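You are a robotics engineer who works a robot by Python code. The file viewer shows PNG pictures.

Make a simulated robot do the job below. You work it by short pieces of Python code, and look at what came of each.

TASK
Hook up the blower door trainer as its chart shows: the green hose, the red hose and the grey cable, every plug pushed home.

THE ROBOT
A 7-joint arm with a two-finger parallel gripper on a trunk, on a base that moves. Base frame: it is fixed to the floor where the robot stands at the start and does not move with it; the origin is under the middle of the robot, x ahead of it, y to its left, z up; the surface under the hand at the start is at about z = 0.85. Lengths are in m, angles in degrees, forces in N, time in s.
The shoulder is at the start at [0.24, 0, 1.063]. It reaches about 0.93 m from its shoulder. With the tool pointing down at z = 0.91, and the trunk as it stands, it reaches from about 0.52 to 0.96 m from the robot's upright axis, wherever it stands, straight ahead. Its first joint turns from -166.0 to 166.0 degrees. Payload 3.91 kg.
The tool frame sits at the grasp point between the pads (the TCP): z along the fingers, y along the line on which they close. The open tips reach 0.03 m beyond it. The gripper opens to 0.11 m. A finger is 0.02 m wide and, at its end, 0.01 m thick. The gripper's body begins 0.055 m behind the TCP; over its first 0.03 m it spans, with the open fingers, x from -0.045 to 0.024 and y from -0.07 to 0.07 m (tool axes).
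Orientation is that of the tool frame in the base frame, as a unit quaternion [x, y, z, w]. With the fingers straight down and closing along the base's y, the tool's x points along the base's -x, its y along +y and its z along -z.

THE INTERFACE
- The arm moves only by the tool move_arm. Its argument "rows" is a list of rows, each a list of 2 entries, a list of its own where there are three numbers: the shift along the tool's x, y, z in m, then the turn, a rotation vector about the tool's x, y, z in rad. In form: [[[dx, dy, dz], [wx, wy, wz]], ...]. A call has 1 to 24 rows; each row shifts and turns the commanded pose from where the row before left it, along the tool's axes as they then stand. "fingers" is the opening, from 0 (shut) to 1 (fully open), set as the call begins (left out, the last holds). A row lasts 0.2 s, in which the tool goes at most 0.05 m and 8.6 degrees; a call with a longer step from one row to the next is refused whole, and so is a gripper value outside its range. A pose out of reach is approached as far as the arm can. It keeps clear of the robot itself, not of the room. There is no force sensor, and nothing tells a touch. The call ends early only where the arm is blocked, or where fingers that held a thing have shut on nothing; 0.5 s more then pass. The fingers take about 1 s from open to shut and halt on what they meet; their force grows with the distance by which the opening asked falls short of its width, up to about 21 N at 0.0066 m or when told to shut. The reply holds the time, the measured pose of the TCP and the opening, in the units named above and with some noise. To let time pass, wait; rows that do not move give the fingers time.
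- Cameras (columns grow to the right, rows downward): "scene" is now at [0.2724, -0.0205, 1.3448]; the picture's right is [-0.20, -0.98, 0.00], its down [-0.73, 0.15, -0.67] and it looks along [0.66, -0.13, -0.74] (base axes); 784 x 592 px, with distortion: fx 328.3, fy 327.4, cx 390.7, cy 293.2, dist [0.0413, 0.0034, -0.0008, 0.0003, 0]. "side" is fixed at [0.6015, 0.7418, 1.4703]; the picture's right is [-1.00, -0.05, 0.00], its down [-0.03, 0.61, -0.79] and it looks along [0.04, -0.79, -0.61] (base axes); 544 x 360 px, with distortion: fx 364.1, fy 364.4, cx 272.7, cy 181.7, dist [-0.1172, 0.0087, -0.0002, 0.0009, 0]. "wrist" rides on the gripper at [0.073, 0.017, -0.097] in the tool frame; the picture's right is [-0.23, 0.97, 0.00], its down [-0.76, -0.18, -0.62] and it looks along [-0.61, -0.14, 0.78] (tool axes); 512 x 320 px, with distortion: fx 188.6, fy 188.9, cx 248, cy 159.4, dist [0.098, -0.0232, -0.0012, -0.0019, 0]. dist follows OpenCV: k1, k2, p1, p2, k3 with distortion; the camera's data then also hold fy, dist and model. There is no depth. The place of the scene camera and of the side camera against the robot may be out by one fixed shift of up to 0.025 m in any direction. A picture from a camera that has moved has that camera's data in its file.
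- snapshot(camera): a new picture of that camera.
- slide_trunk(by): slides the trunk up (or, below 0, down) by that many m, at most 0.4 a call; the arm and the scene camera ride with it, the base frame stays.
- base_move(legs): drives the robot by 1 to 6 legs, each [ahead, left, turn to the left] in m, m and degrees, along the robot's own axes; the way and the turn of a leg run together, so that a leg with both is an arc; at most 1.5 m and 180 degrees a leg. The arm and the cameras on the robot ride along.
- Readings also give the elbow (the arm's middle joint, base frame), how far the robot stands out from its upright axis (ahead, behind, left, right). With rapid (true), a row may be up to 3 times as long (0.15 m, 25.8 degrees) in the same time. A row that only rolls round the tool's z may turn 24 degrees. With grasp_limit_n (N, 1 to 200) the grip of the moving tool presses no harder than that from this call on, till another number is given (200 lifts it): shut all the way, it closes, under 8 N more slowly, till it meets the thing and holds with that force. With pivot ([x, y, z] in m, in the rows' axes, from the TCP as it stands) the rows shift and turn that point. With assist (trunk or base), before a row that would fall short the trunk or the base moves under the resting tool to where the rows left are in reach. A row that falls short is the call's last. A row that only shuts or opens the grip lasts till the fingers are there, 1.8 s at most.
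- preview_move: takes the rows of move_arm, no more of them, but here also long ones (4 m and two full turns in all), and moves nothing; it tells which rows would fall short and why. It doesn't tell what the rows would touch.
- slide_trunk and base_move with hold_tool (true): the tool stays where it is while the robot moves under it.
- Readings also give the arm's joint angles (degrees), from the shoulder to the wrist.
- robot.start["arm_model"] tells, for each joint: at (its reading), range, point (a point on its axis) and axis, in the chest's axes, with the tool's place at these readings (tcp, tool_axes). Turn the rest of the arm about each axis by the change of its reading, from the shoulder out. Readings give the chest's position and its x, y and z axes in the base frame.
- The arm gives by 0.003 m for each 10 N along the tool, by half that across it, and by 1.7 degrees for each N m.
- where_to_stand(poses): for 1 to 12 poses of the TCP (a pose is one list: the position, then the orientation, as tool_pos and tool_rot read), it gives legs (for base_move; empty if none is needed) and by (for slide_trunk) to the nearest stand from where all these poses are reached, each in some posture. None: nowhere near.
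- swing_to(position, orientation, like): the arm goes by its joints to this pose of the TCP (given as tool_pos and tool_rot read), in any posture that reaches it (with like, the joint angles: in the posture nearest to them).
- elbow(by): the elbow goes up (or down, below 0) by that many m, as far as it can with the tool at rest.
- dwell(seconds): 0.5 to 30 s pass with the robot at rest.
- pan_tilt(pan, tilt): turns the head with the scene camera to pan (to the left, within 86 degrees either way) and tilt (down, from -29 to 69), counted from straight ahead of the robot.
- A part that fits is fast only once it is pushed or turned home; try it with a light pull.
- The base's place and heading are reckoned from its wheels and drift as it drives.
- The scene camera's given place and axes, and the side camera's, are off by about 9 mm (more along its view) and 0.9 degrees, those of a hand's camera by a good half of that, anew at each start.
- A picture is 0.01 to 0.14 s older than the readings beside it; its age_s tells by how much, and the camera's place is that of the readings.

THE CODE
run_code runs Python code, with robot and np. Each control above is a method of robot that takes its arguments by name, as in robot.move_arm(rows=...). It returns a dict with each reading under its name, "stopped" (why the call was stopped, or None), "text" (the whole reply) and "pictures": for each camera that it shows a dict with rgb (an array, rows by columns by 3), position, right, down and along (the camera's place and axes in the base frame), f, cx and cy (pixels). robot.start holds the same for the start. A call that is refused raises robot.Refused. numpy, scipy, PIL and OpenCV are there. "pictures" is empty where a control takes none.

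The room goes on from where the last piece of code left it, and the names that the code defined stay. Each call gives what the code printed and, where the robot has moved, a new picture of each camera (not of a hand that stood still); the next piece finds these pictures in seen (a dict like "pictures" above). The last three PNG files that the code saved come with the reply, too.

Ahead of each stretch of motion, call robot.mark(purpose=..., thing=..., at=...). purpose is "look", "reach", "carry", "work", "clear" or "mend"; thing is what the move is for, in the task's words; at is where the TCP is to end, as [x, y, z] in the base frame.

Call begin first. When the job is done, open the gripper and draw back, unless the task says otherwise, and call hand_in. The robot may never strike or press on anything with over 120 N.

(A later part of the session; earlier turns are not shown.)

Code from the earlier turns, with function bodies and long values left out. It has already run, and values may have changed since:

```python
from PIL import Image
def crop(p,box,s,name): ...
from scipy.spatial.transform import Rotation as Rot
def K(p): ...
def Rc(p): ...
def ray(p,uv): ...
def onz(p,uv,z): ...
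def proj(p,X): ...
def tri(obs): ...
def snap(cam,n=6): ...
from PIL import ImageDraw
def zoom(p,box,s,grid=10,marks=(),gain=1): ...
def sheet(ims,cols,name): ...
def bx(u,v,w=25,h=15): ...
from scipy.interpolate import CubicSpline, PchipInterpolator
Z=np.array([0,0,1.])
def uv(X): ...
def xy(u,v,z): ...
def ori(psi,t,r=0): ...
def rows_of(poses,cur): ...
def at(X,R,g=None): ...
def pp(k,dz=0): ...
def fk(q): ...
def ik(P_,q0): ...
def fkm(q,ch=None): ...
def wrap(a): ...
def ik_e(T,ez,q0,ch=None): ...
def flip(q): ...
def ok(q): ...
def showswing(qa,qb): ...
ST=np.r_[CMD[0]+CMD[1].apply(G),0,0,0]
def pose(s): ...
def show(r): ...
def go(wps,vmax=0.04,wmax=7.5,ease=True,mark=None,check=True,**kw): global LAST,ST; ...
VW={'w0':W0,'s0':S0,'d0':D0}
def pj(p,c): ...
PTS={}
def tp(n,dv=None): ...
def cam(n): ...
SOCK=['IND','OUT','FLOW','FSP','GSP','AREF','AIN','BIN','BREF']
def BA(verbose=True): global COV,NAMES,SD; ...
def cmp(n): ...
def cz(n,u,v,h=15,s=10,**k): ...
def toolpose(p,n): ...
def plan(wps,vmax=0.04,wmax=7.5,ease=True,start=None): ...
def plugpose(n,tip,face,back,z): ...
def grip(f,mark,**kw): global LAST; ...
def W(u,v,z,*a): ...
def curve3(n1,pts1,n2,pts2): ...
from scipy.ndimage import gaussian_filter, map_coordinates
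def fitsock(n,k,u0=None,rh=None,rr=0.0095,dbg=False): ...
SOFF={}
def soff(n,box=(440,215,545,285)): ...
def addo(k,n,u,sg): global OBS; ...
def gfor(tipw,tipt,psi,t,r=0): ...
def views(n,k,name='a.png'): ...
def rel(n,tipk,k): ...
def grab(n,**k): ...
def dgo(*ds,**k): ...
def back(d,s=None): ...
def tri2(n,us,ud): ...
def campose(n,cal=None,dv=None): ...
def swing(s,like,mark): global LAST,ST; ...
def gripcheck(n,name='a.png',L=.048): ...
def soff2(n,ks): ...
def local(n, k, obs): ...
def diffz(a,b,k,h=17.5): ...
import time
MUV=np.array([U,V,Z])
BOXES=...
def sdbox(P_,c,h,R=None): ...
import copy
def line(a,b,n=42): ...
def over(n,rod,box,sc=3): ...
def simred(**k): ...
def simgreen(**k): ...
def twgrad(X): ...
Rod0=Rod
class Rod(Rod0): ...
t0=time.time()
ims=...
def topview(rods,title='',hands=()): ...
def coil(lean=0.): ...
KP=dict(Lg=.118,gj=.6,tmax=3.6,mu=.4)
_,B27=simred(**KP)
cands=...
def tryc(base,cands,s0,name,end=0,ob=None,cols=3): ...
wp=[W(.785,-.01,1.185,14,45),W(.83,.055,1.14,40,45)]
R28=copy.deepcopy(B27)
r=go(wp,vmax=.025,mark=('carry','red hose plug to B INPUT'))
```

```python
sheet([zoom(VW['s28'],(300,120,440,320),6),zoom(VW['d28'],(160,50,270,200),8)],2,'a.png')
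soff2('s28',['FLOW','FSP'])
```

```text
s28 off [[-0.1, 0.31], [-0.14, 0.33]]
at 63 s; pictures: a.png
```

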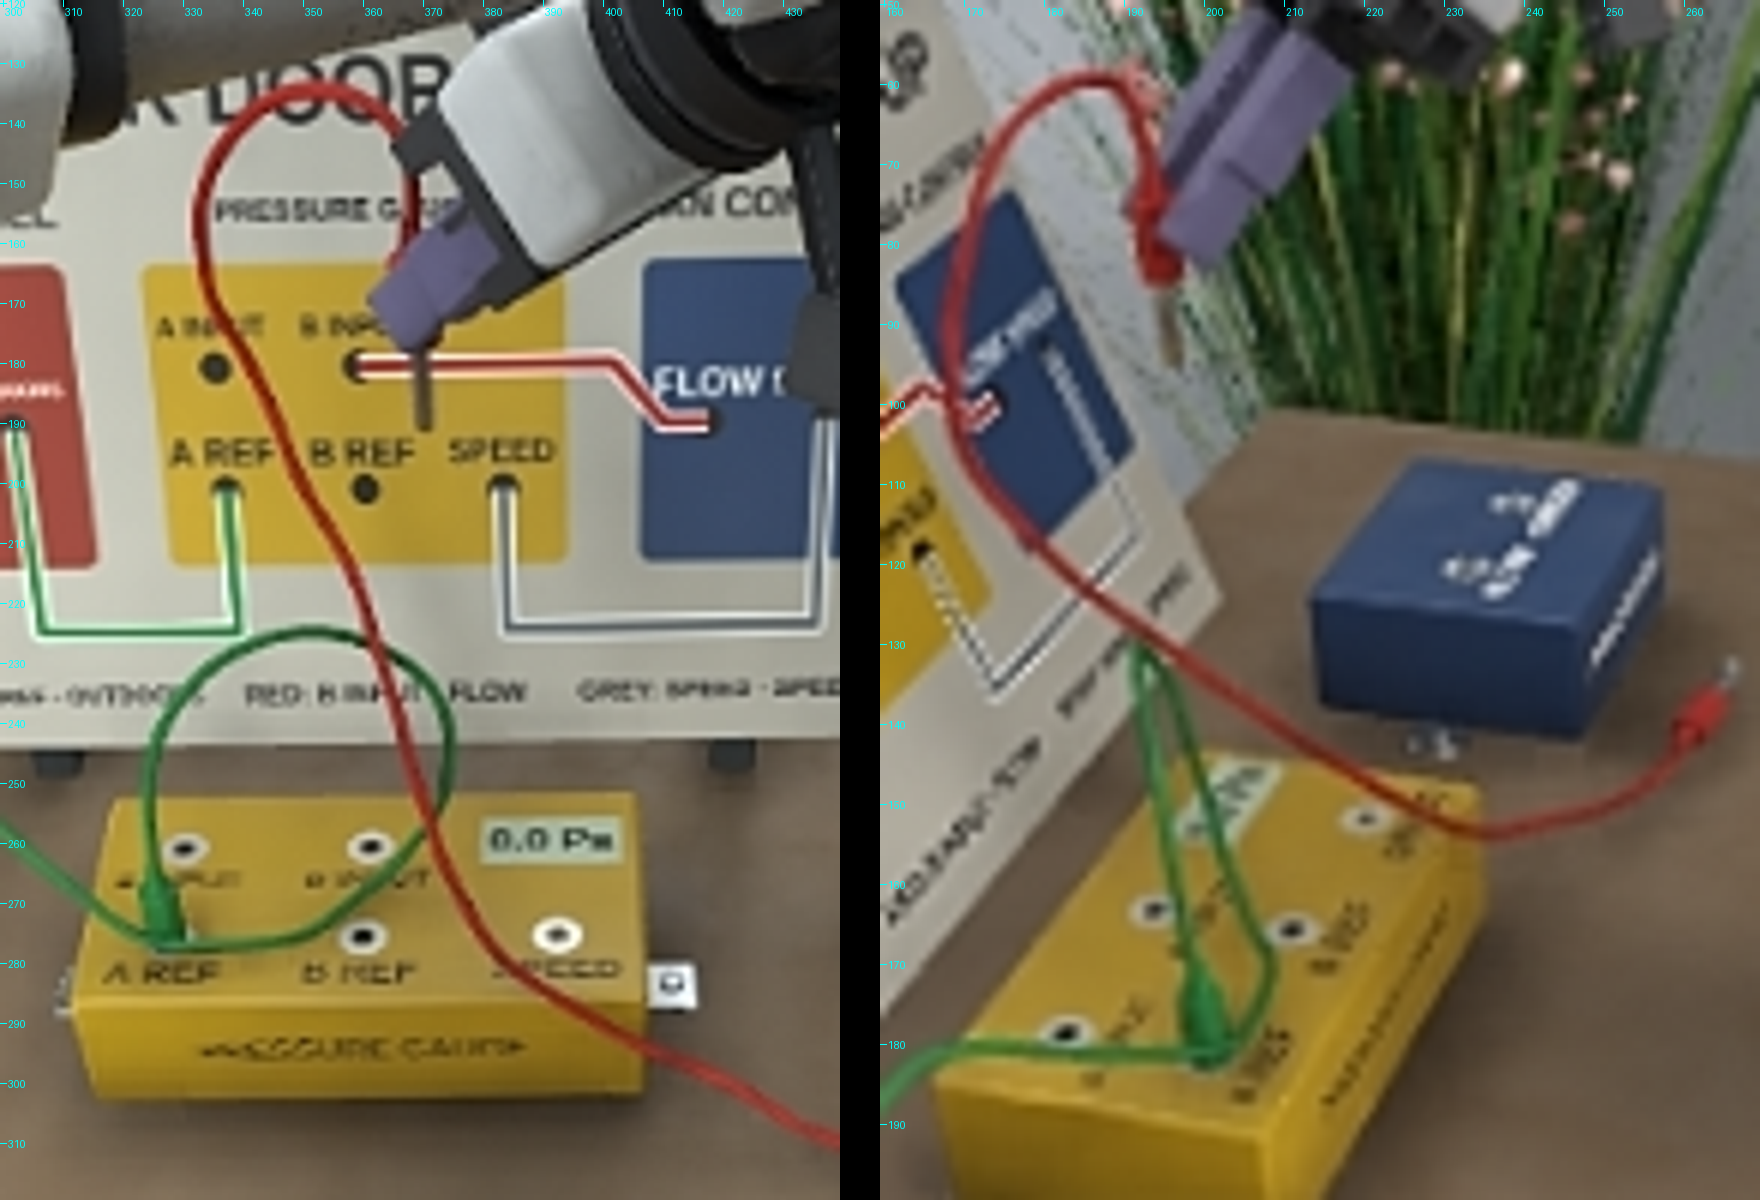

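```python
def dense(pts,n=150):
    P_=np.array(pts,float);d=np.r_[0,np.cumsum(np.linalg.norm(np.diff(P_,axis=0),axis=1))];return CubicSpline(d,P_)(np.linspace(0,d[-1],n))
def curve3(n1,p1,n2,p2,m=14):
    c1,c2=cam(n1),cam(n2);A=dense(p1)-SOFF.get(n1,0);B=dense(p2);ra=np.array([ray(c1,u) for u in A]);rb=np.array([ray(c2,u) for u in B]);b=c2['position']-c1['position']
    cr=np.cross(ra[:,None],rb[None]);C=np.abs(cr@b)/np.linalg.norm(cr,axis=2)+.0015;n=len(A);D=np.full((n+1,n+1),1e9);D[0,0]=0
    for i in range(n):
        for j in range(n): D[i+1,j+1]=C[i,j]+min(D[i,j],D[i,j+1],D[i+1,j])
    i=j=n;X=[]
    while i>0 and j>0:
        X.append(uv(tri([(c1,A[i-1]),(c2,B[j-1])])[0]));k=np.argmin([D[i-1,j-1],D[i-1,j],D[i,j-1]]);i-=k!=2;j-=k!=1
    X=gaussian_filter(np.array(X[::-1]),(2,0),mode='nearest');print('len',np.linalg.norm(np.diff(X,axis=0),axis=1).sum().round(3));print(dense(X,m).round(3));return X
XR=curve3('s28',[(367.5,165),(368,150),(363,138),(352,134),(340,139),(333,153),(336,172),(347,195),(358,218),(365,238),(372,260),(383,280),(405,293),(425,303),(440,310),(465,315),(480,315.3)],'d28',[(194,78),(192.5,68),(190,61),(185,59.5),(177,64),(171,76),(168.3,92),(172,109),(183,122),(198,134),(215,145),(233,153.5),(250,151),(260,143),(264,137)],20)
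XG=curve3('s28',[(326,270),(324,252),(329,235),(340,227),(351,224.7),(366,230),(374,244),(369,258),(357,270),(345,276),(328,277)],'d28',[(200,178),(196.5,162),(194,148),(192,135),(192.3,131),(195,135),(199,146),(203,158),(208,169),(206,177),(201,182)])
print(np.linalg.norm(XR[:,None]-XG[None],axis=2).min())
```

```text
len 0.636
[[ 0.83   0.058  1.142]
 [ 0.832  0.057  1.175]
 [ 0.846  0.081  1.187]
 [ 0.856  0.108  1.171]
 [ 0.864  0.122  1.142]
 [ 0.87   0.12   1.109]
 [ 0.871  0.111  1.077]
 [ 0.864  0.098  1.047]
 [ 0.85   0.086  1.02 ]
 [ 0.831  0.075  0.994]
 [ 0.808  0.066  0.971]
 [ 0.786  0.056  0.948]
 [ 0.768  0.039  0.925]
 [ 0.76   0.015  0.905]
 [ 0.758 -0.013  0.886]
 [ 0.754 -0.042  0.87 ]
 [ 0.743 -0.071  0.858]
 [ 0.73  -0.102  0.855]
 [ 0.719 -0.133  0.859]
 [ 0.715 -0.166  0.86 ]]
len 0.364
[[0.798 0.162 0.922]
 [0.8   0.161 0.95 ]
 [0.803 0.157 0.977]
 [0.809 0.148 1.003]
 [0.82  0.127 1.017]
 [0.831 0.102 1.017]
 [0.842 0.08  1.003]
 [0.845 0.062 0.981]
 [0.842 0.056 0.955]
 [0.832 0.066 0.931]
 [0.816 0.084 0.918]
 [0.799 0.106 0.913]
 [0.791 0.132 0.908]
 [0.796 0.159 0.905]]
0.002447450726746414
at 63 s; pictures: none, as the robot has not moved
```

```python
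def hosemask(p,col):
    I=p['rgb'];r,g,b=I[...,0],I[...,1],I[...,2]
    return {'r':(r>1.9*g)&(r>90),'g':(g>1.3*r)&(g>1.25*b),'y':(b>r*.98)&(b>95)}[col]
def trace0(col,n,v0,v1,u0,u1):
    M=hosemask(VW[n],col);c=cam(n);P_=[]
    for u in range(u0,u1):
        vs=np.nonzero(M[v0:v1,u])[0]
        if len(vs): P_.append(uv(onz(c,(u,vs.mean()+v0-.5),.854)))
    P_=gaussian_filter(np.array(P_),(4,0),mode='nearest');P_[:,2]=.857;return P_
XR0=trace0('r','s19',314,336,176,479);XY0=trace0('y','s19',372,398,210,562)
XG0=np.array([uv(onz(cam('d0'),u,.854)) for u in [(298.2,122.3),(295.5,127),(295,136),(292,144),(285,152),(279,160),(277.8,168),(280,178),(279,188),(272,198),(264,207),(259.5,217),(257.5,229),(254.7,240),(251,247),(246.5,256)]]);XG0[:,2]=.857
def skew(v):
    S_=np.zeros(v.shape+(3,));S_[...,0,1]=-v[...,2];S_[...,0,2]=v[...,1];S_[...,1,0]=v[...,2];S_[...,1,2]=-v[...,0];S_[...,2,0]=-v[...,1];S_[...,2,1]=v[...,0];return S_
class Chain(Rod0):
    # segment 0 = first plug (pad point to end of sleeve), last segment = the other plug
    def __init__(s,X0,s0,Lg=.118,gj=.7,rest=1.,jf=0.,mu=.5,mp=.25,m=24):
        R0=MUV@pose(s0)[1].as_matrix();g=MUV@s0[:3];a=R0@np.array([.7071,0,.7071]);D=dense(X0,400);d=np.r_[0,np.cumsum(np.linalg.norm(np.diff(D,axis=0),axis=1))]
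        ss=np.r_[0,np.linspace(.018,d[-1]-.037,m+1),d[-1]];X=np.array([np.interp(ss,d,D[:,k]) for k in range(3)]).T
        e=np.diff(X,axis=0);s.L=np.linalg.norm(e,axis=1);e[0]=-a;s.R=Rot.from_euler('z',np.arctan2(e[:,1],e[:,0])[:,None]);s.p0=g;s.ns=len(e);s.l=s.L[1];s.n=s.ns+1
        s.w0=s.om()*rest;s.K=np.array([gj,1,1])*Lg**3/s.l;s.jf=jf*Lg**3;s.mu=mu;s.m=np.ones(s.n)*s.l;s.m[-2]+=mp*.2;s.m[-1]=mp*.8;s.N=None;s.obst=None;s.upd();s.mp=mp
    def om(s): return (s.R[:-1].inv()*s.R[1:]).as_rotvec()
    def upd(s): s.E=s.R.apply([1,0,0])*s.L[:,None];s.X=s.p0+np.r_[np.zeros((1,3)),np.cumsum(s.E,0)]
    def step(s,hand,base=None,tip=None,its=7):
        X0=s.X.copy();w_=s.om();Rl=s.R[-1];n=s.n;ns=s.ns;I3=np.eye(3);kc=300.;kv=.03
        if base is not None: s.p0=base[0];q=s.R.as_quat();q[0]=base[1].as_quat();s.R=Rot.from_quat(q);s.upd()
        low=np.tril(np.ones((n,ns)),-1)
        for it in range(its):
            X=s.X;J=(-skew(s.E)[None]*low[:,:,None,None]).transpose(0,2,1,3).reshape(n,3,3*ns)
            g=kv*(X-X0);g[:,2]+=s.m;Hd=np.tile(kv*I3,(n,1,1))
            d,nn=s.sdf(X0 if it==0 else X,hand)
            act=d<0
            if it==0: d=d+(nn*(X-X0)).sum(-1)
            F=-kc*d*act;g-=(F[...,None]*nn).sum(0);NN=nn[...,None]*nn[...,None,:];Hd+=(kc*act[...,None,None]*NN).sum(0)
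            Np=np.clip(F,0,.3) if s.N is None else (s.N if it<2 else np.clip(F,0,s.N+.02))
            dx=X-X0;dt=dx-(nn*dx).sum(-1,keepdims=True)*nn;kf=s.mu*Np/np.maximum(np.linalg.norm(dt,axis=-1)*(it>0)+(it==0)*5e-4,1e-5)
            g+=(kf[...,None]*dt).sum(0);Hd+=(kf[...,None,None]*(I3-NN)).sum(0)
            if tip is not None: g[-1]+=500*(X[-1]-tip[0]);Hd[-1]+=500*I3
            Jf=J.reshape(3*n,-1);G_=Jf.T@g.ravel();H=Jf.T@(Hd@J).reshape(3*n,-1)
            w=s.om();Rm=(s.R[:-1]*Rot.from_rotvec(w/2)).as_matrix();dw=w-w_;kj=s.jf/np.maximum(np.linalg.norm(dw,axis=1,keepdims=True)+(it==0)*5e-3,1e-4)
            T=np.einsum('nij,nj->ni',Rm,s.K*(w-s.w0)+kj*dw);Kw=np.einsum('nij,nj,nkj->nik',Rm,s.K+kj,Rm);G_=G_.reshape(ns,3);G_[1:]+=T;G_[:-1]-=T
            H=H.reshape(ns,3,ns,3);a=np.arange(ns-1);H[a,:,a,:]+=Kw;H[a+1,:,a+1,:]+=Kw+.15*s.l*I3;H[a,:,a+1,:]-=Kw;H[a+1,:,a,:]-=Kw
            if tip is not None: G_[-1]+=5*(s.R[-1]*tip[1].inv()).as_rotvec();H[-1,:,-1,:]+=5*I3
            else:
                t=s.E[-1]/s.L[-1];ro=(s.R[-1]*Rl.inv()).as_rotvec()@t;k=s.troll/max(abs(ro)+(it==0)*3e-3,1e-4);G_[-1]+=k*ro*t;H[-1,:,-1,:]+=k*np.outer(t,t)
            st=np.r_[0,0,0,-np.linalg.solve(H.reshape(3*ns,-1)[3:,3:],G_.ravel()[3:])];mx=np.abs(Jf@st).max();st*=min(1,(.05 if it==0 else .005)/max(mx,1e-9))
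            s.R=Rot.from_rotvec(st.reshape(ns,3))*s.R;s.upd()
            if mx<5e-5 and it>1:break
        s.N=np.clip(-kc*s.sdf(s.X,hand)[0],0,.4)
    troll=.004
    def follow(s,s0,wps,end=0):
        M=Rot.from_matrix(MUV);t0,R0=pose(s0);t0=MUV@t0;R0=M*R0;i=0 if end==0 else -1;pl_=R0.inv().apply(s.X[i]-t0);Rl=R0.inv()*s.R[i]
        for st in plan(wps,.006,2.5,False,start=s0):
            t,R=pose(st);t=MUV@t;R=M*R;T=(t+R.apply(pl_),R*Rl)
            s.step((t,R.as_matrix()),**({'base':T} if end==0 else {'tip':T}))
        return st
from scipy.ndimage import distance_transform_edt
DT={}
def score(ch,n,col):
    e=[]
    for c in 'sd':
        k=(c+str(n),col)
        if k not in DT: DT[k]=distance_transform_edt(~hosemask(VW[k[0]],col))
        u=proj(cam(k[0]),ch.X@MUV);e.append(np.minimum(map_coordinates(DT[k],[u[:,1],u[:,0]],order=1,mode='nearest'),14).mean())
    return np.mean(e)
def runred(troll=.004,**k):
    s0=np.r_[.7741,.3299,.858,-101.5,-45,0];C=Chain(XR0,s0,**k);C.troll=troll;out=[];C.obst=dense(XG,80)+[.008,0,0]
    for w in ([W(.695,.462,.91,-101.5,-41),W(.665,.33,1.04,-70,0),W(.69,.13,1.11,-10,36)],[W(.70,-.01,1.11,-10,43),W(.785,-.03,1.075,12,47)],[W(.785,-.01,1.185,14,45),W(.83,.055,1.14,40,45)]):
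        s0=C.follow(s0,w);out.append(copy.deepcopy(C))
    return out
def rungreen(troll=.004,**k):
    s0=np.r_[.5616,-.4086,.858,73.7,-45,0];C=Chain(XG0,s0,**k);C.troll=troll;out=[]
    for w in ([W(.628,-.29,.90,73.7,-42),W(.68,-.10,1.03,55,10)],[W(.715,.06,1.05,60,32),W(.765,.15,1.02,60,45)],[W(.755,.245,1.015,72,45),W(.76,.265,.975,75,45)]):
        s0=C.follow(s0,w);out.append(copy.deepcopy(C))
    return out
def rowims(R_,g): return [over('d26',R_[0],(170,60,300,200),2),over('s27',R_[1],(330,170,510,330),2),over('s28',R_[2],(320,120,500,330),2),over('d28',R_[2],(150,40,290,200),2),over('d8',g[1],(160,110,290,280),2),over('s9',g[2],(170,170,350,350),2)]
t0=time.time();ims=[]
for k in (dict(rest=1,jf=0),dict(rest=0,jf=4,Lg=.105),dict(rest=1,jf=3,Lg=.105)):
    R_=runred(**k);g=rungreen(**k);print(k,np.round([score(c,n,'r') for c,n in zip(R_,(26,27,28))]+[score(c,n,'g') for c,n in zip(g,(7,8,9))],1));ims+=rowims(R_,g)
sheet(ims,6,'sim2.png');print(time.time()-t0)
```

```text
{'rest': 1, 'jf': 0} [ 5.   7.2  3.8  5.2  8.6 10. ]
{'rest': 0, 'jf': 4, 'Lg': 0.105} [ 6.3  7.   5.   8.2  9.  10.7]
{'rest': 1, 'jf': 3, 'Lg': 0.105} [ 6.3  8.2  6.3  9.   8.3 10.3]
6.7338128089904785
at 63 s; pictures: none, as the robot has not moved
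```

View /workdir/runs/start0/sim2.png

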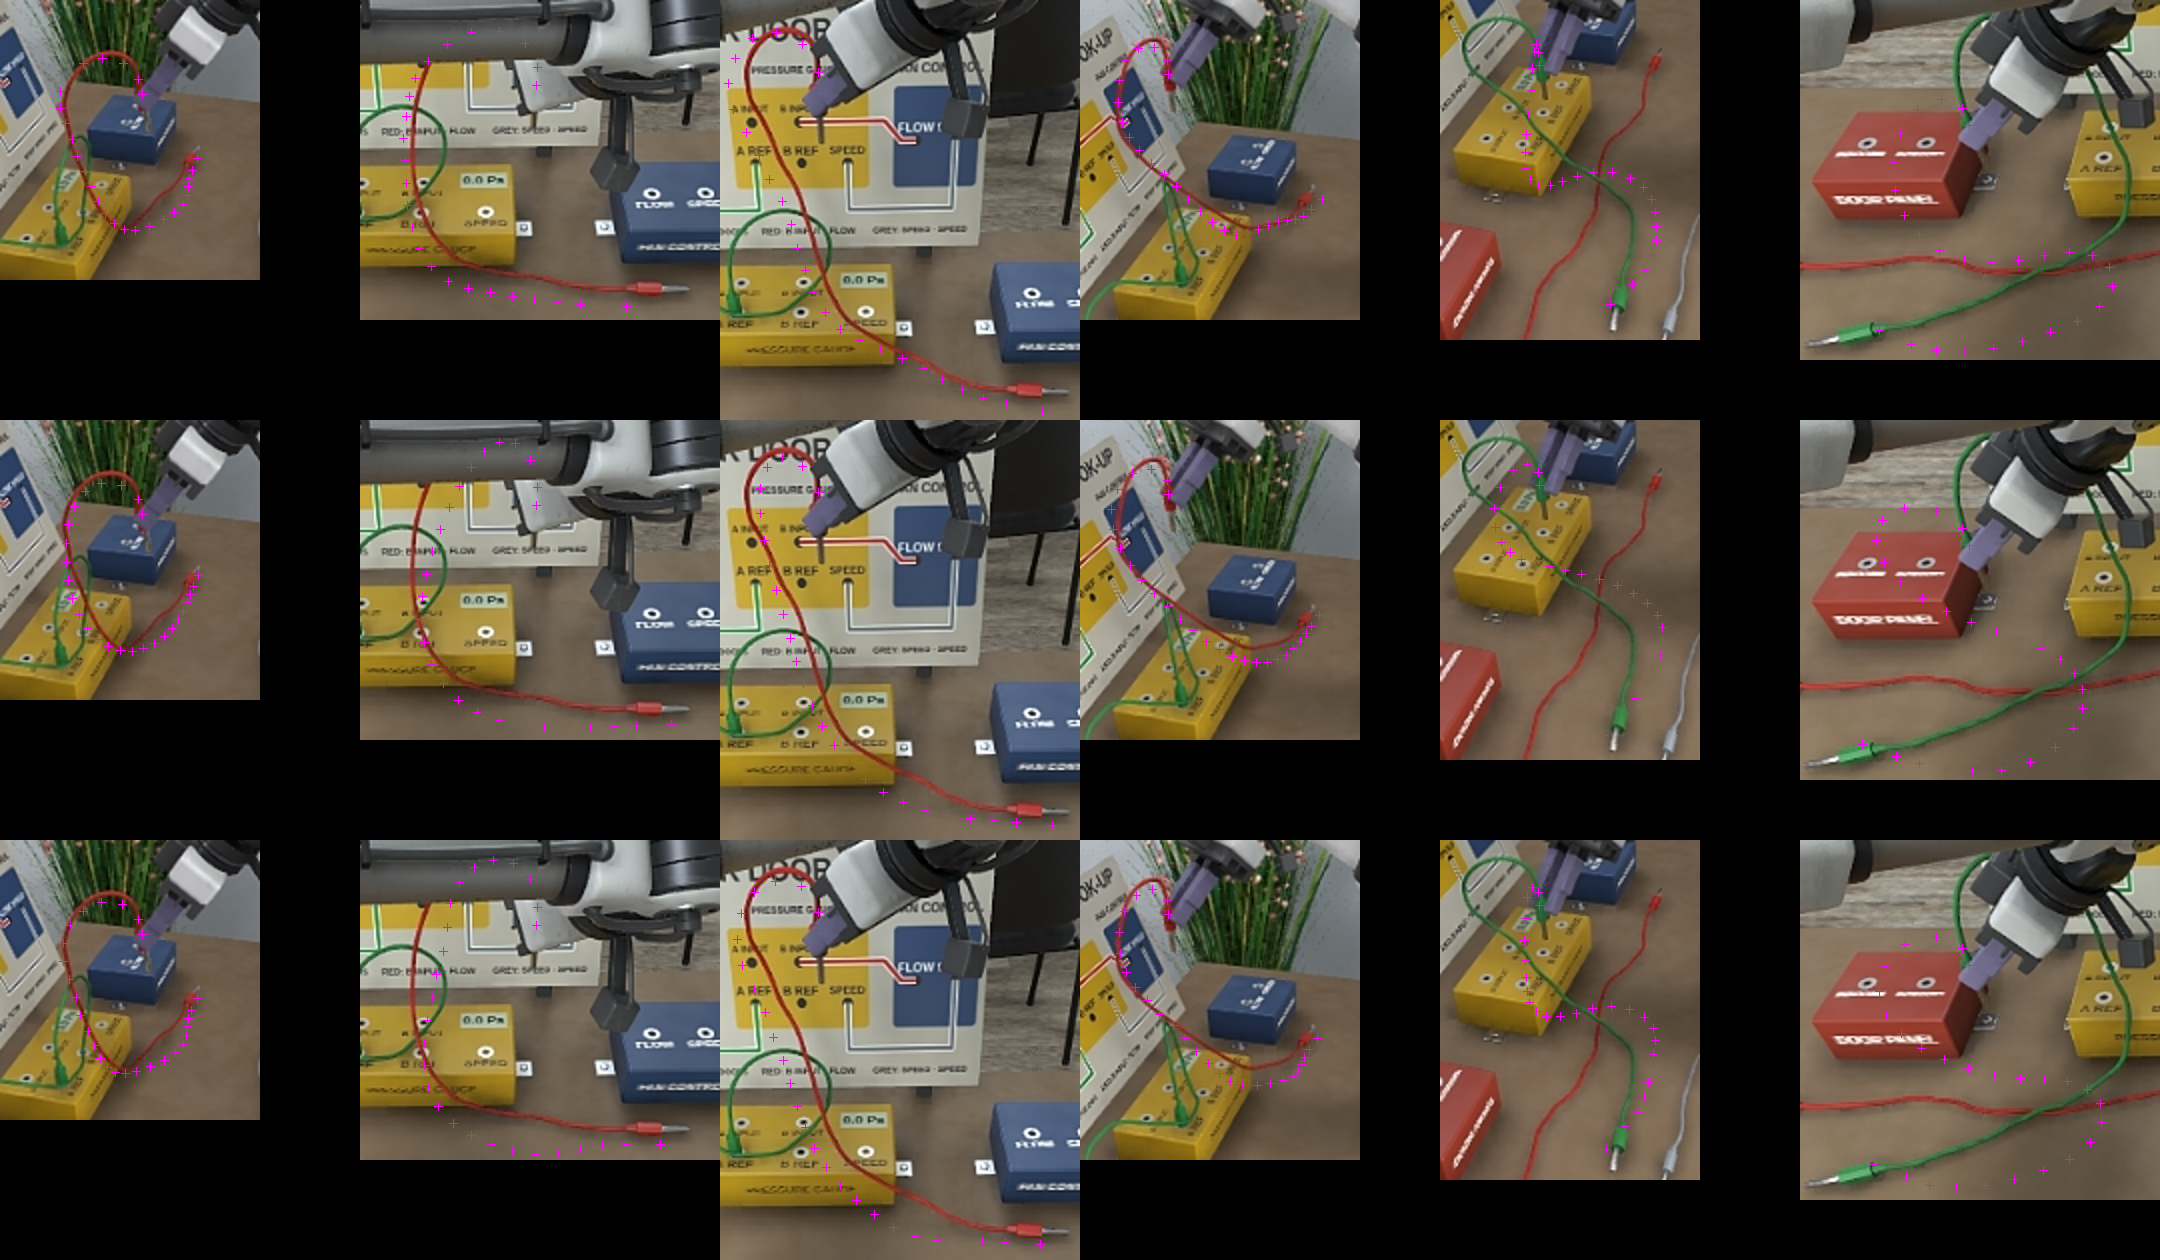

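```python
rng=np.random.default_rng(0);RES=[]
def ev(k):
    try:
        R_=runred(**k);g=rungreen(**k);sc=np.array([score(c,n,'r') for c,n in zip(R_,(26,27,28))]+[score(c,n,'g') for c,n in zip(g,(7,8,9))]);RES.append((sc.mean(),sc,k,R_,g))
    except Exception as e: print(e)
t0=time.time()
while time.time()-t0<55:
    ev(dict(Lg=rng.uniform(.11,.145),gj=rng.uniform(.2,.9),rest=rng.choice([0,0,.5,1]),jf=rng.choice([0,0,1,2]),mu=rng.uniform(.3,.9),mp=rng.uniform(.1,.5),troll=rng.choice([.0005,.001,.002,.004])))
RES.sort(key=lambda r:r[0])
for r_ in RES[:8]: print(round(r_[0],2),r_[1].round(1),{a:round(float(b),4) for a,b in r_[2].items()})
```

```text
5.37 [ 3.9  6.6 10.2  4.2  2.1  5.2] {'Lg': 0.1443, 'gj': 0.87, 'rest': 1.0, 'jf': 0.0, 'mu': 0.8836, 'mp': 0.456, 'troll': 0.0005}
5.71 [6.3 5.8 4.6 5.7 5.7 6.2] {'Lg': 0.1383, 'gj': 0.5923, 'rest': 0.0, 'jf': 0.0, 'mu': 0.5477, 'mp': 0.4272, 'troll': 0.004}
5.82 [6.1 5.6 7.4 5.3 5.9 4.6] {'Lg': 0.1289, 'gj': 0.5099, 'rest': 0.0, 'jf': 0.0, 'mu': 0.3243, 'mp': 0.3928, 'troll': 0.004}
5.9 [4.3 5.5 8.5 3.4 7.3 6.4] {'Lg': 0.1254, 'gj': 0.8682, 'rest': 1.0, 'jf': 0.0, 'mu': 0.5551, 'mp': 0.3481, 'troll': 0.001}
5.9 [6.3 5.7 4.3 4.9 6.3 7.8] {'Lg': 0.1388, 'gj': 0.536, 'rest': 0.0, 'jf': 0.0, 'mu': 0.7811, 'mp': 0.4694, 'troll': 0.004}
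5.96 [6.1 6.2 9.2 5.9 4.4 4. ] {'Lg': 0.1323, 'gj': 0.3889, 'rest': 0.0, 'jf': 0.0, 'mu': 0.3099, 'mp': 0.4253, 'troll': 0.002}
5.99 [ 4.4  7.1  2.3  4.4  7.2 10.6] {'Lg': 0.1196, 'gj': 0.6919, 'rest': 0.5, 'jf': 2.0, 'mu': 0.3761, 'mp': 0.4459, 'troll': 0.001}
6.03 [ 4.8  7.9  2.9  3.4  6.8 10.5] {'Lg': 0.1334, 'gj': 0.8709, 'rest': 0.5, 'jf': 2.0, 'mu': 0.7489, 'mp': 0.4443, 'troll': 0.004}
at 63 s; pictures: none, as the robot has not moved
```

```python
t0=time.time()
while time.time()-t0<55:
    k=dict(RES[rng.integers(3)][2])
    for a,sg in dict(Lg=.04,gj=.3,mu=.25,mp=.3,troll=.5).items(): k[a]*=np.exp(rng.normal()*sg)
    k['jf']=max(0,k['jf']+rng.normal()*.6);k['rest']=float(np.clip(k['rest']+rng.normal()*.2,0,1));ev(k);RES.sort(key=lambda r:r[0])
for r_ in RES[:8]: print(round(r_[0],2),r_[1].round(1),{a:round(float(b),4) for a,b in r_[2].items()})
sheet(sum([rowims(r_[3],r_[4])[1:] for r_ in RES[:3]],[]),5,'sim2.png')
```

```text
5.16 [ 3.7  6.4 10.3  4.7  2.3  3.5] {'Lg': 0.137, 'gj': 1.847, 'rest': 0.9988, 'jf': 0.0, 'mu': 0.5363, 'mp': 0.3455, 'troll': 0.0006}
5.28 [ 3.9  6.4 10.3  4.4  2.2  4.6] {'Lg': 0.1449, 'gj': 0.8617, 'rest': 1.0, 'jf': 0.0, 'mu': 0.7368, 'mp': 0.3949, 'troll': 0.0008}
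5.37 [ 4.1  5.7 10.2  4.   4.3  3.9] {'Lg': 0.1416, 'gj': 0.9137, 'rest': 1.0, 'jf': 0.0814, 'mu': 0.6396, 'mp': 0.3958, 'troll': 0.001}
5.37 [ 3.9  6.6 10.2  4.2  2.1  5.2] {'Lg': 0.1443, 'gj': 0.87, 'rest': 1.0, 'jf': 0.0, 'mu': 0.8836, 'mp': 0.456, 'troll': 0.0005}
5.42 [ 3.8  5.6 10.1  3.2  3.1  6.7] {'Lg': 0.132, 'gj': 2.2616, 'rest': 1.0, 'jf': 0.181, 'mu': 0.5851, 'mp': 0.2923, 'troll': 0.0003}
5.47 [ 4.2  6.9 10.2  3.2  3.1  5.3] {'Lg': 0.139, 'gj': 0.9248, 'rest': 0.9617, 'jf': 0.0, 'mu': 1.0621, 'mp': 0.4293, 'troll': 0.0007}
5.47 [ 3.8  6.8 10.2  5.5  2.2  4.3] {'Lg': 0.1492, 'gj': 0.9223, 'rest': 1.0, 'jf': 0.0, 'mu': 0.9852, 'mp': 0.2849, 'troll': 0.0004}
5.52 [ 4.5  5.6 10.1  4.2  4.3  4.4] {'Lg': 0.1374, 'gj': 0.9655, 'rest': 0.7021, 'jf': 0.0, 'mu': 0.5729, 'mp': 0.4986, 'troll': 0.0017}
at 63 s; pictures: sim2.png
```

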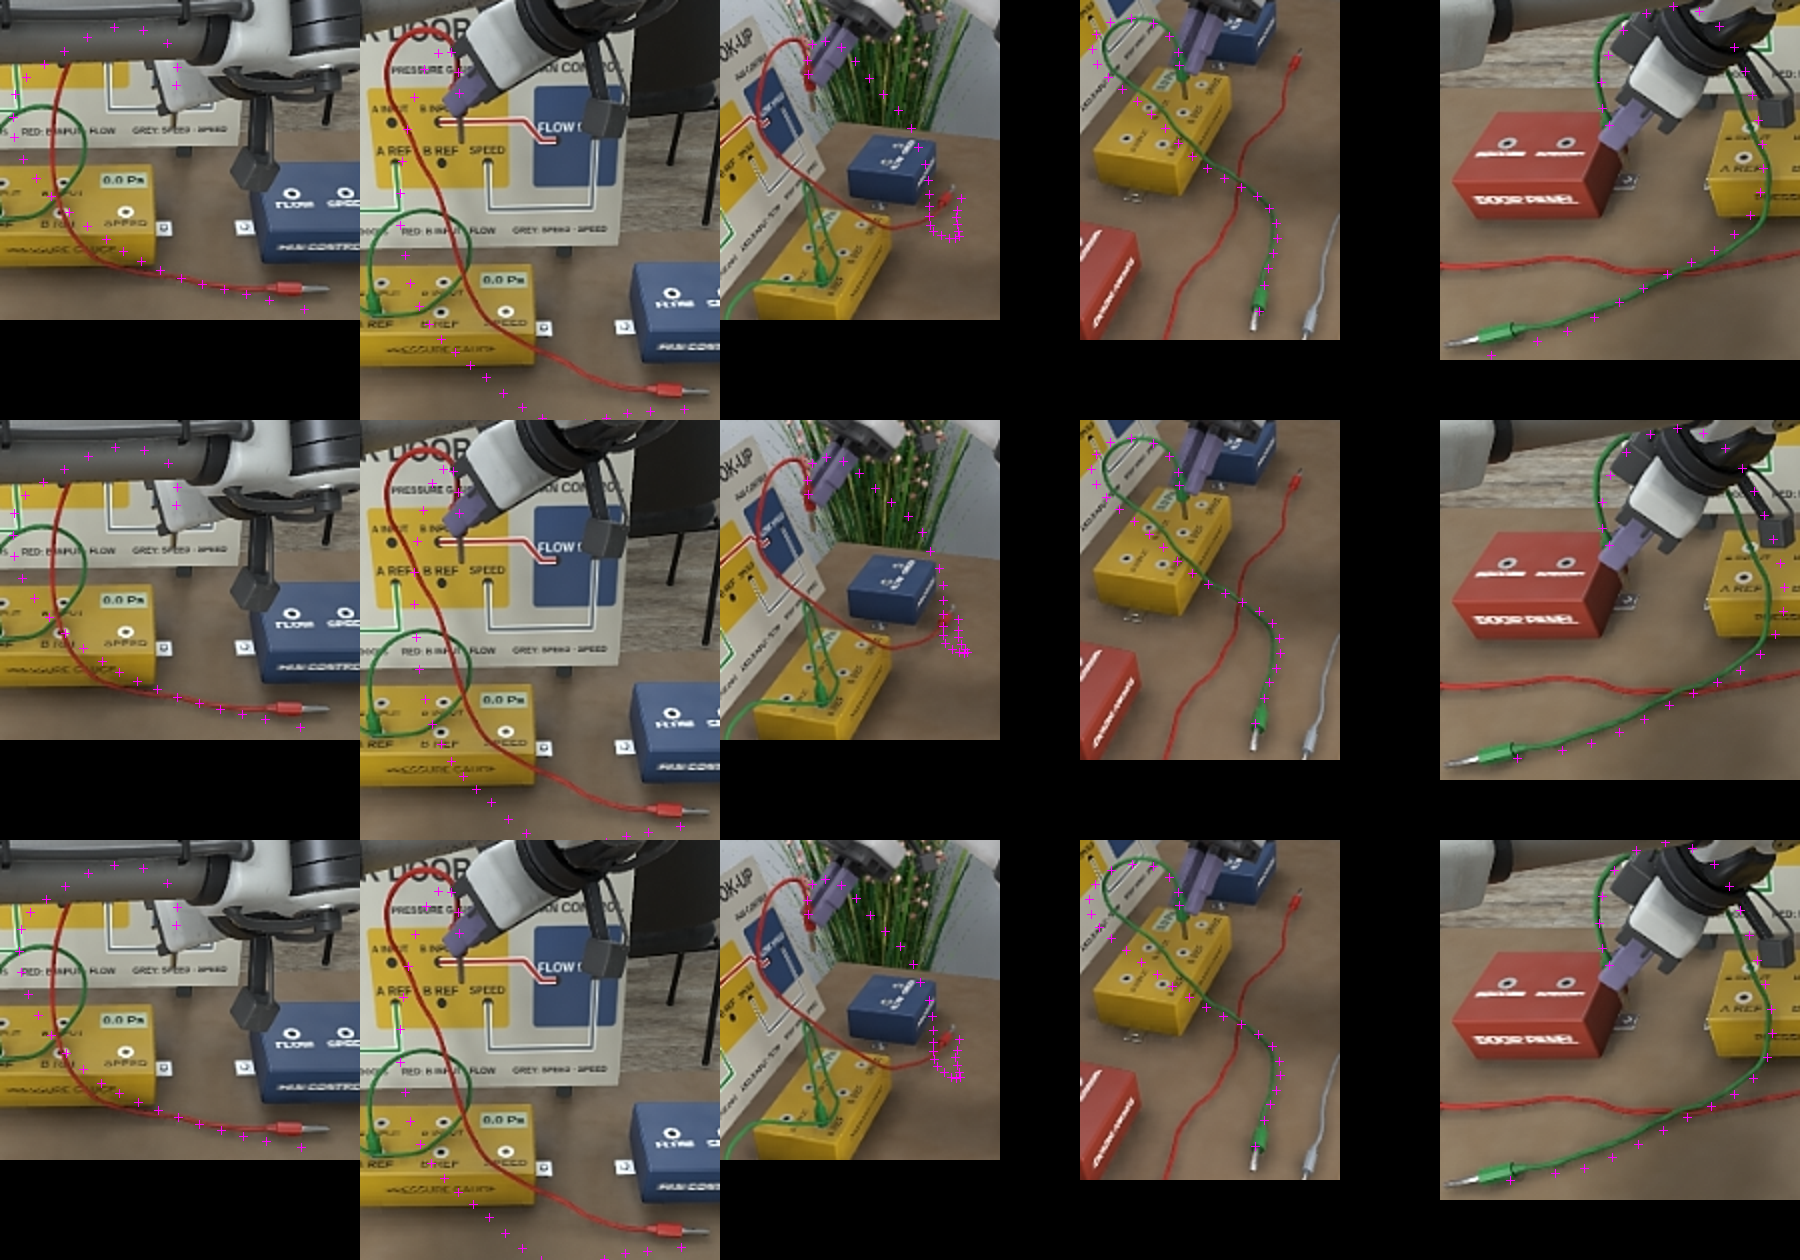

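```python
ENS=sorted(RES,key=lambda r:r[1][2]*2+r[1][0]+r[1][1]+.3*r[1][3:].sum())[:4]
for r_ in ENS: print(r_[1].round(1),{a:round(float(b),4) for a,b in r_[2].items()})
def stages(C,s,c,end=0):
    L=[copy.deepcopy(C)]
    for w in c: s=C.follow(s,w,end);L.append(copy.deepcopy(C))
    return L,s
def second(C):
    for i in range(10): C.step(None)
    e=-C.E[-1]@MUV;g=(C.X[-1]@MUV+e/np.linalg.norm(e)*.019);return np.r_[g,np.degrees(np.arctan2(e[1],e[0])),-45,0]
ims=[]
P2=[[W(.80,.05,1.16,-45,35)],[W(.83,0.0,1.02,-30,40)],[W(.86,.0,.99,55,45)],[W(.86,.06,.97,70,45),W(.848,.09,.965,72,45)]]
P3a=[[W(.81,-.09,1.09,15,45)],[W(.821,-.171,.97,0,45)],[W(.821,-.171,.925,0,45)]]
P3b=[[W(.72,-.14,.92,80,-40),W(.70,-.03,1.08,70,20)],[W(.74,.12,1.10,55,45)],[W(.86,.11,1.08,60,45)],[W(.86,.09,1.0,70,45),W(.848,.09,.965,72,45)]]
P4=[[W(.86,-.04,1.10,20,45)],[W(.87,-.03,.99,40,45)],[W(.86,.06,.97,70,45),W(.848,.09,.965,72,45)]]
for r_ in ENS:
    for nm,P_ in (('P2',P2),('P4',P4),('P3a',P3a)):
        C=copy.deepcopy(r_[3][2]);L,s=stages(C,ST.copy(),P_);ims.append(topview(L,nm))
    s=second(C);C.obst=coil(.1);L,s=stages(C,s,P3b,1);ims.append(topview(L,'P3b'))
ims=[i.resize((480,608)) for i in ims]
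sheet(ims[:8],4,'e1.png');sheet(ims[8:],4,'e2.png')
```

```text
[ 4.2  6.2  2.1  5.5  8.2 10.8] {'Lg': 0.1151, 'gj': 0.4846, 'rest': 0.0, 'jf': 2.0, 'mu': 0.3258, 'mp': 0.4291, 'troll': 0.004}
[4.9 5.2 2.9 4.8 8.1 9.2] {'Lg': 0.128, 'gj': 0.4001, 'rest': 0.0, 'jf': 0.986, 'mu': 0.7187, 'mp': 0.4208, 'troll': 0.0035}
[ 4.4  7.1  2.3  4.4  7.2 10.6] {'Lg': 0.1196, 'gj': 0.6919, 'rest': 0.5, 'jf': 2.0, 'mu': 0.3761, 'mp': 0.4459, 'troll': 0.001}
[ 4.8  7.9  2.9  3.4  6.8 10.5] {'Lg': 0.1334, 'gj': 0.8709, 'rest': 0.5, 'jf': 2.0, 'mu': 0.7489, 'mp': 0.4443, 'troll': 0.004}
at 63 s; pictures: e1.png, e2.png
```

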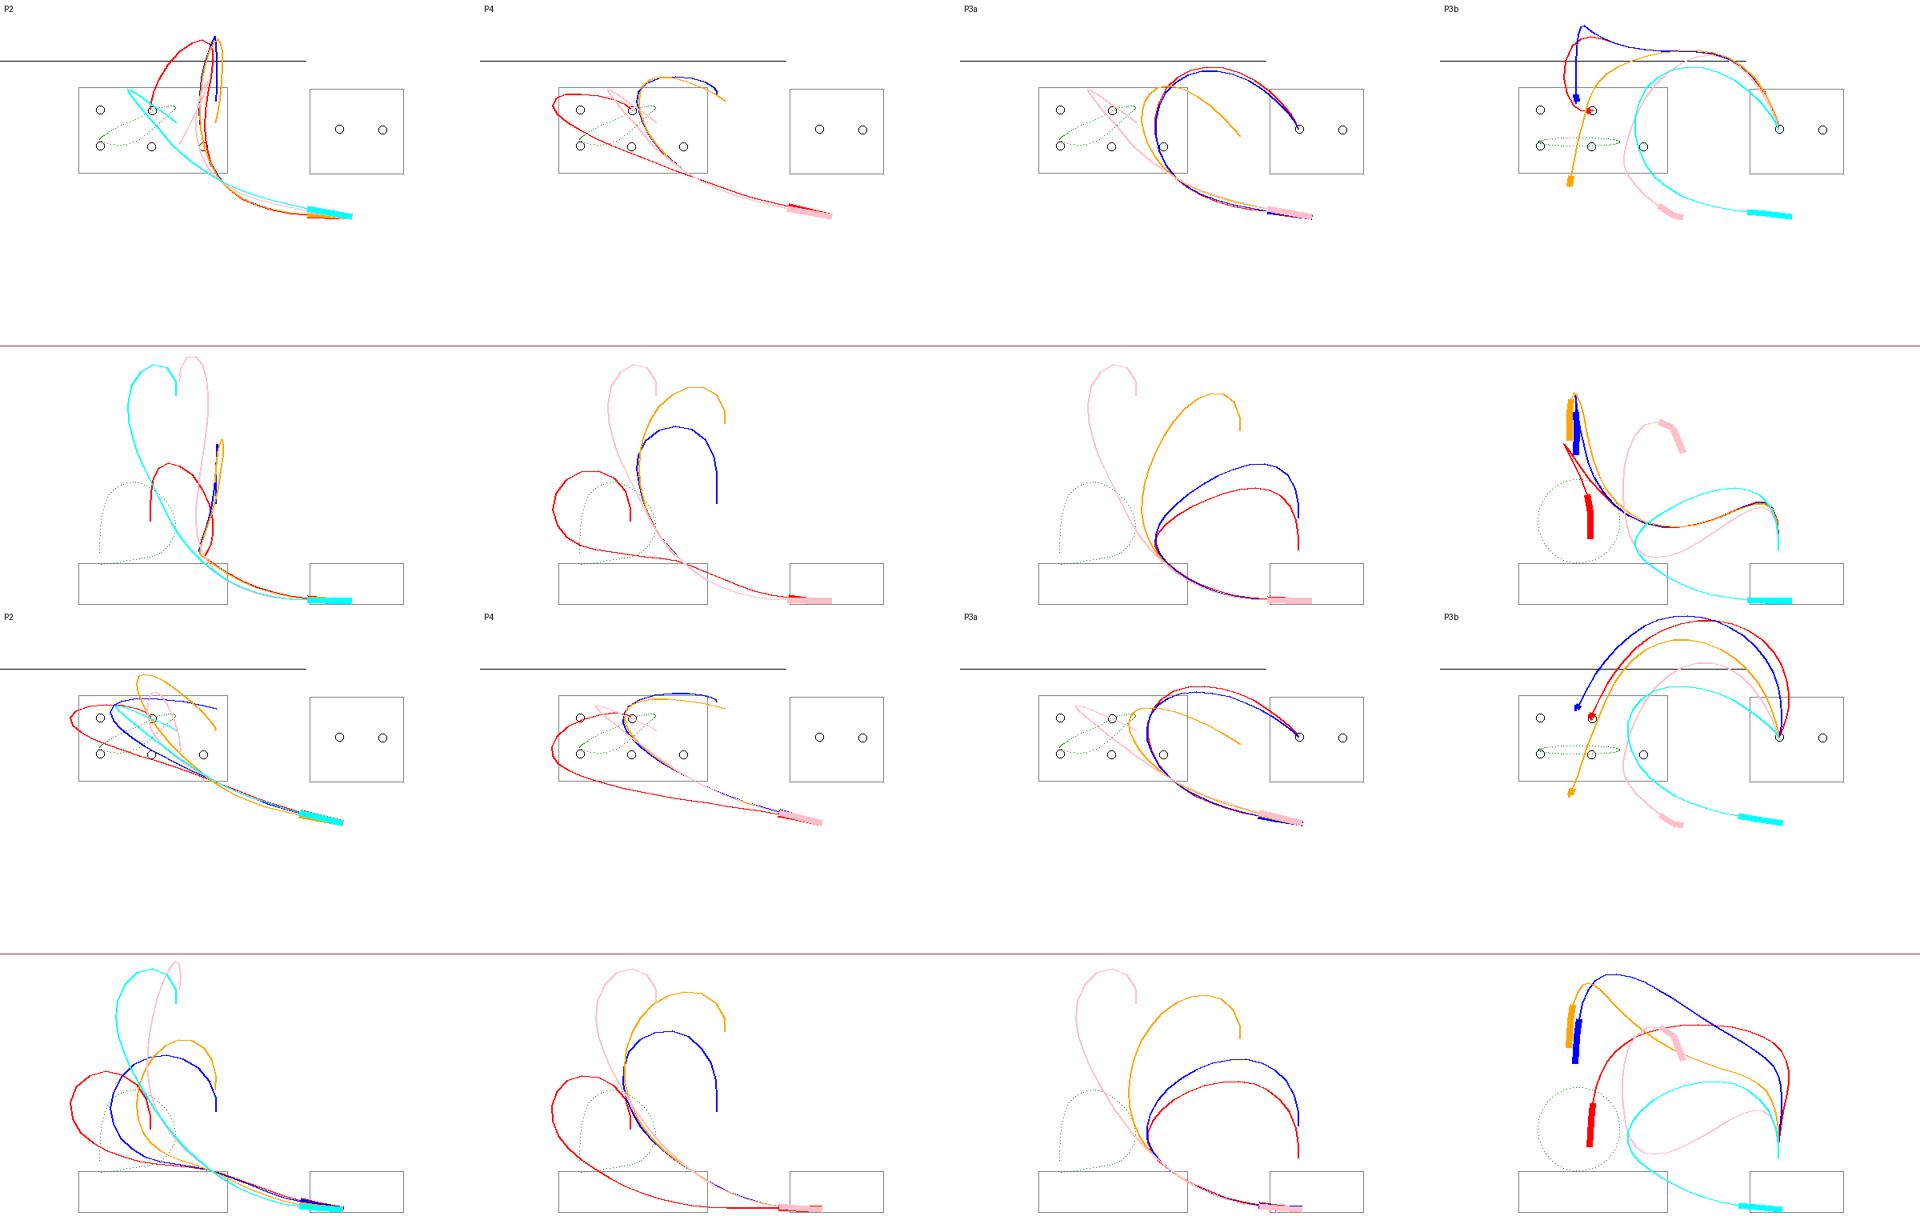

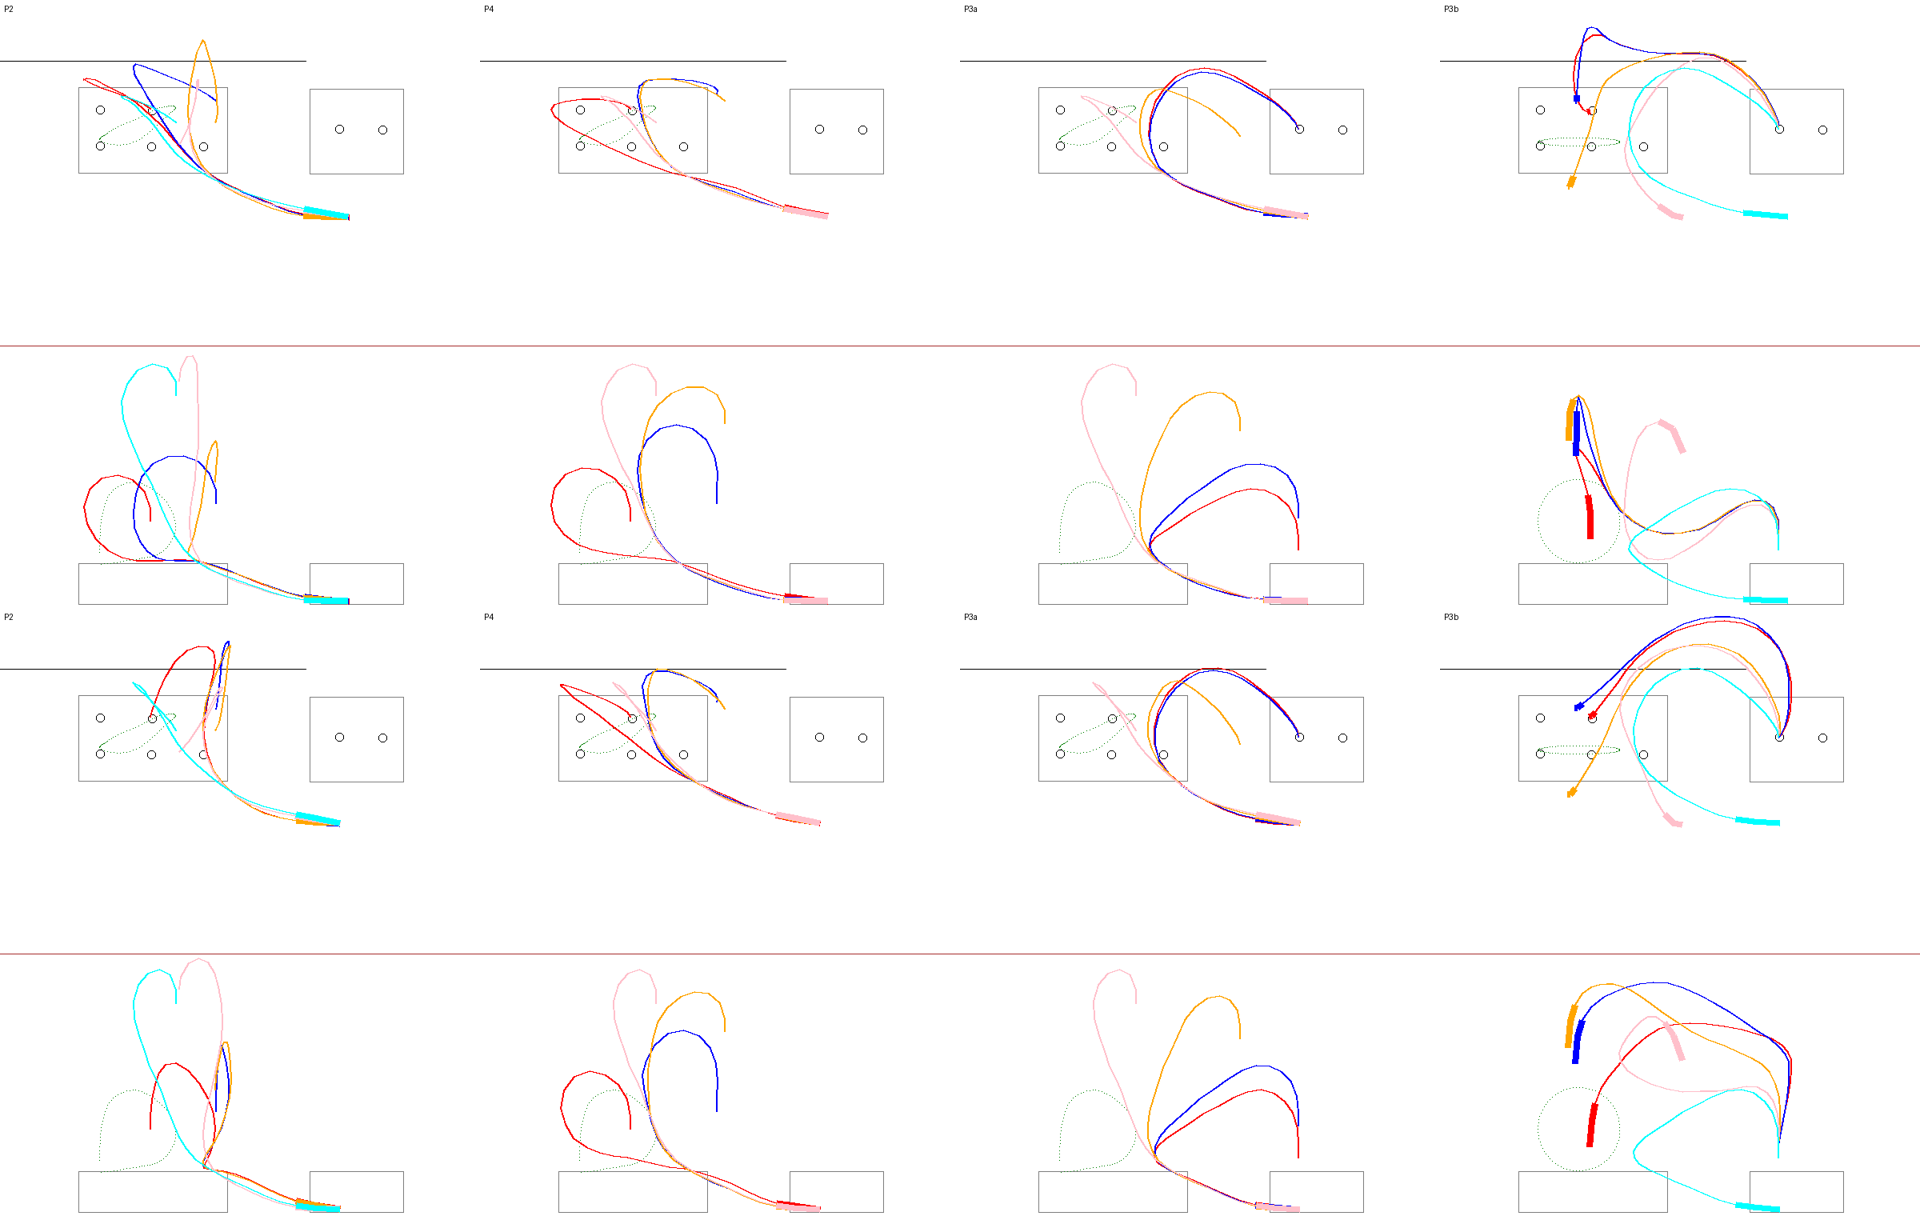

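```python
addo('@tip3','w28',(239.7,87),.3);addo('@tip3','s28',(370.2,191),.4);addo('@tip3','d28',(196.1,95),.5)
addo('rL_tip','w23',(248.8,104.4),.5);addo('rL_face','w23',(253.5,132),.5)
BA(False);print(PTS['@tip3'])
TIP=(PTS['@tip3']+np.array([.0285,-.0004,.0597]))/2
X=gfor(PTS['FLOW']+0.009*Z,TIP,5,45)
r=go([W(.815,-.07,1.10,20,45),[X[0],X[1]+.004,X[2]+.035,5,45],[*X,5,45]],vmax=.03,mark=('carry','red hose plug to FLOW'))
if r: grab(29);views(29,'FLOW');rel(29,TIP,'FLOW')
```

```text
rms 0.46 big []
{'zs': (np.float64(0.9065), np.float64(0.3)), 'zp': (np.float64(0.8584), np.float64(0.6)), 'zy': (np.float64(0.8567), np.float64(0.6)), 'fw': (np.float64(0.0096), np.float64(0.2)), 'fz': (np.float64(0.0291), np.float64(0.4)), 'fg': (np.float64(0.0006), np.float64(0.2))}
[ 0.0283 -0.0006  0.0599]
stopped: None | t 65.7 | err mm [-0.5  0.8 -1.8] deg [ 0.   -0.07  0.09] | grip 0.0128
  q [-9.2, 99.2, 100.3, 104.8, -52.0, -87.9, -105.1] elbow [0.597, 0.0239, 1.1929] chest [0.14, 0.0016, 1.142] ST [ 0.775  -0.3174  0.9637  5.     45.      0.    ]
29 tool [-0.5  0.8 -1.8] [ 0.   -0.07  0.09] cam [-0.7 -0.3 -0.2] [ 0.09 -0.11  0.11] fk [-1.3  2.8 -1.4] [ 0.07 -0.14  0.2 ]
tip-socket mm [-0.69  1.32  7.98] tip [ 0.0284 -0.0005  0.0598]
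at 66 s; pictures: scene, wrist, side, a.png
```

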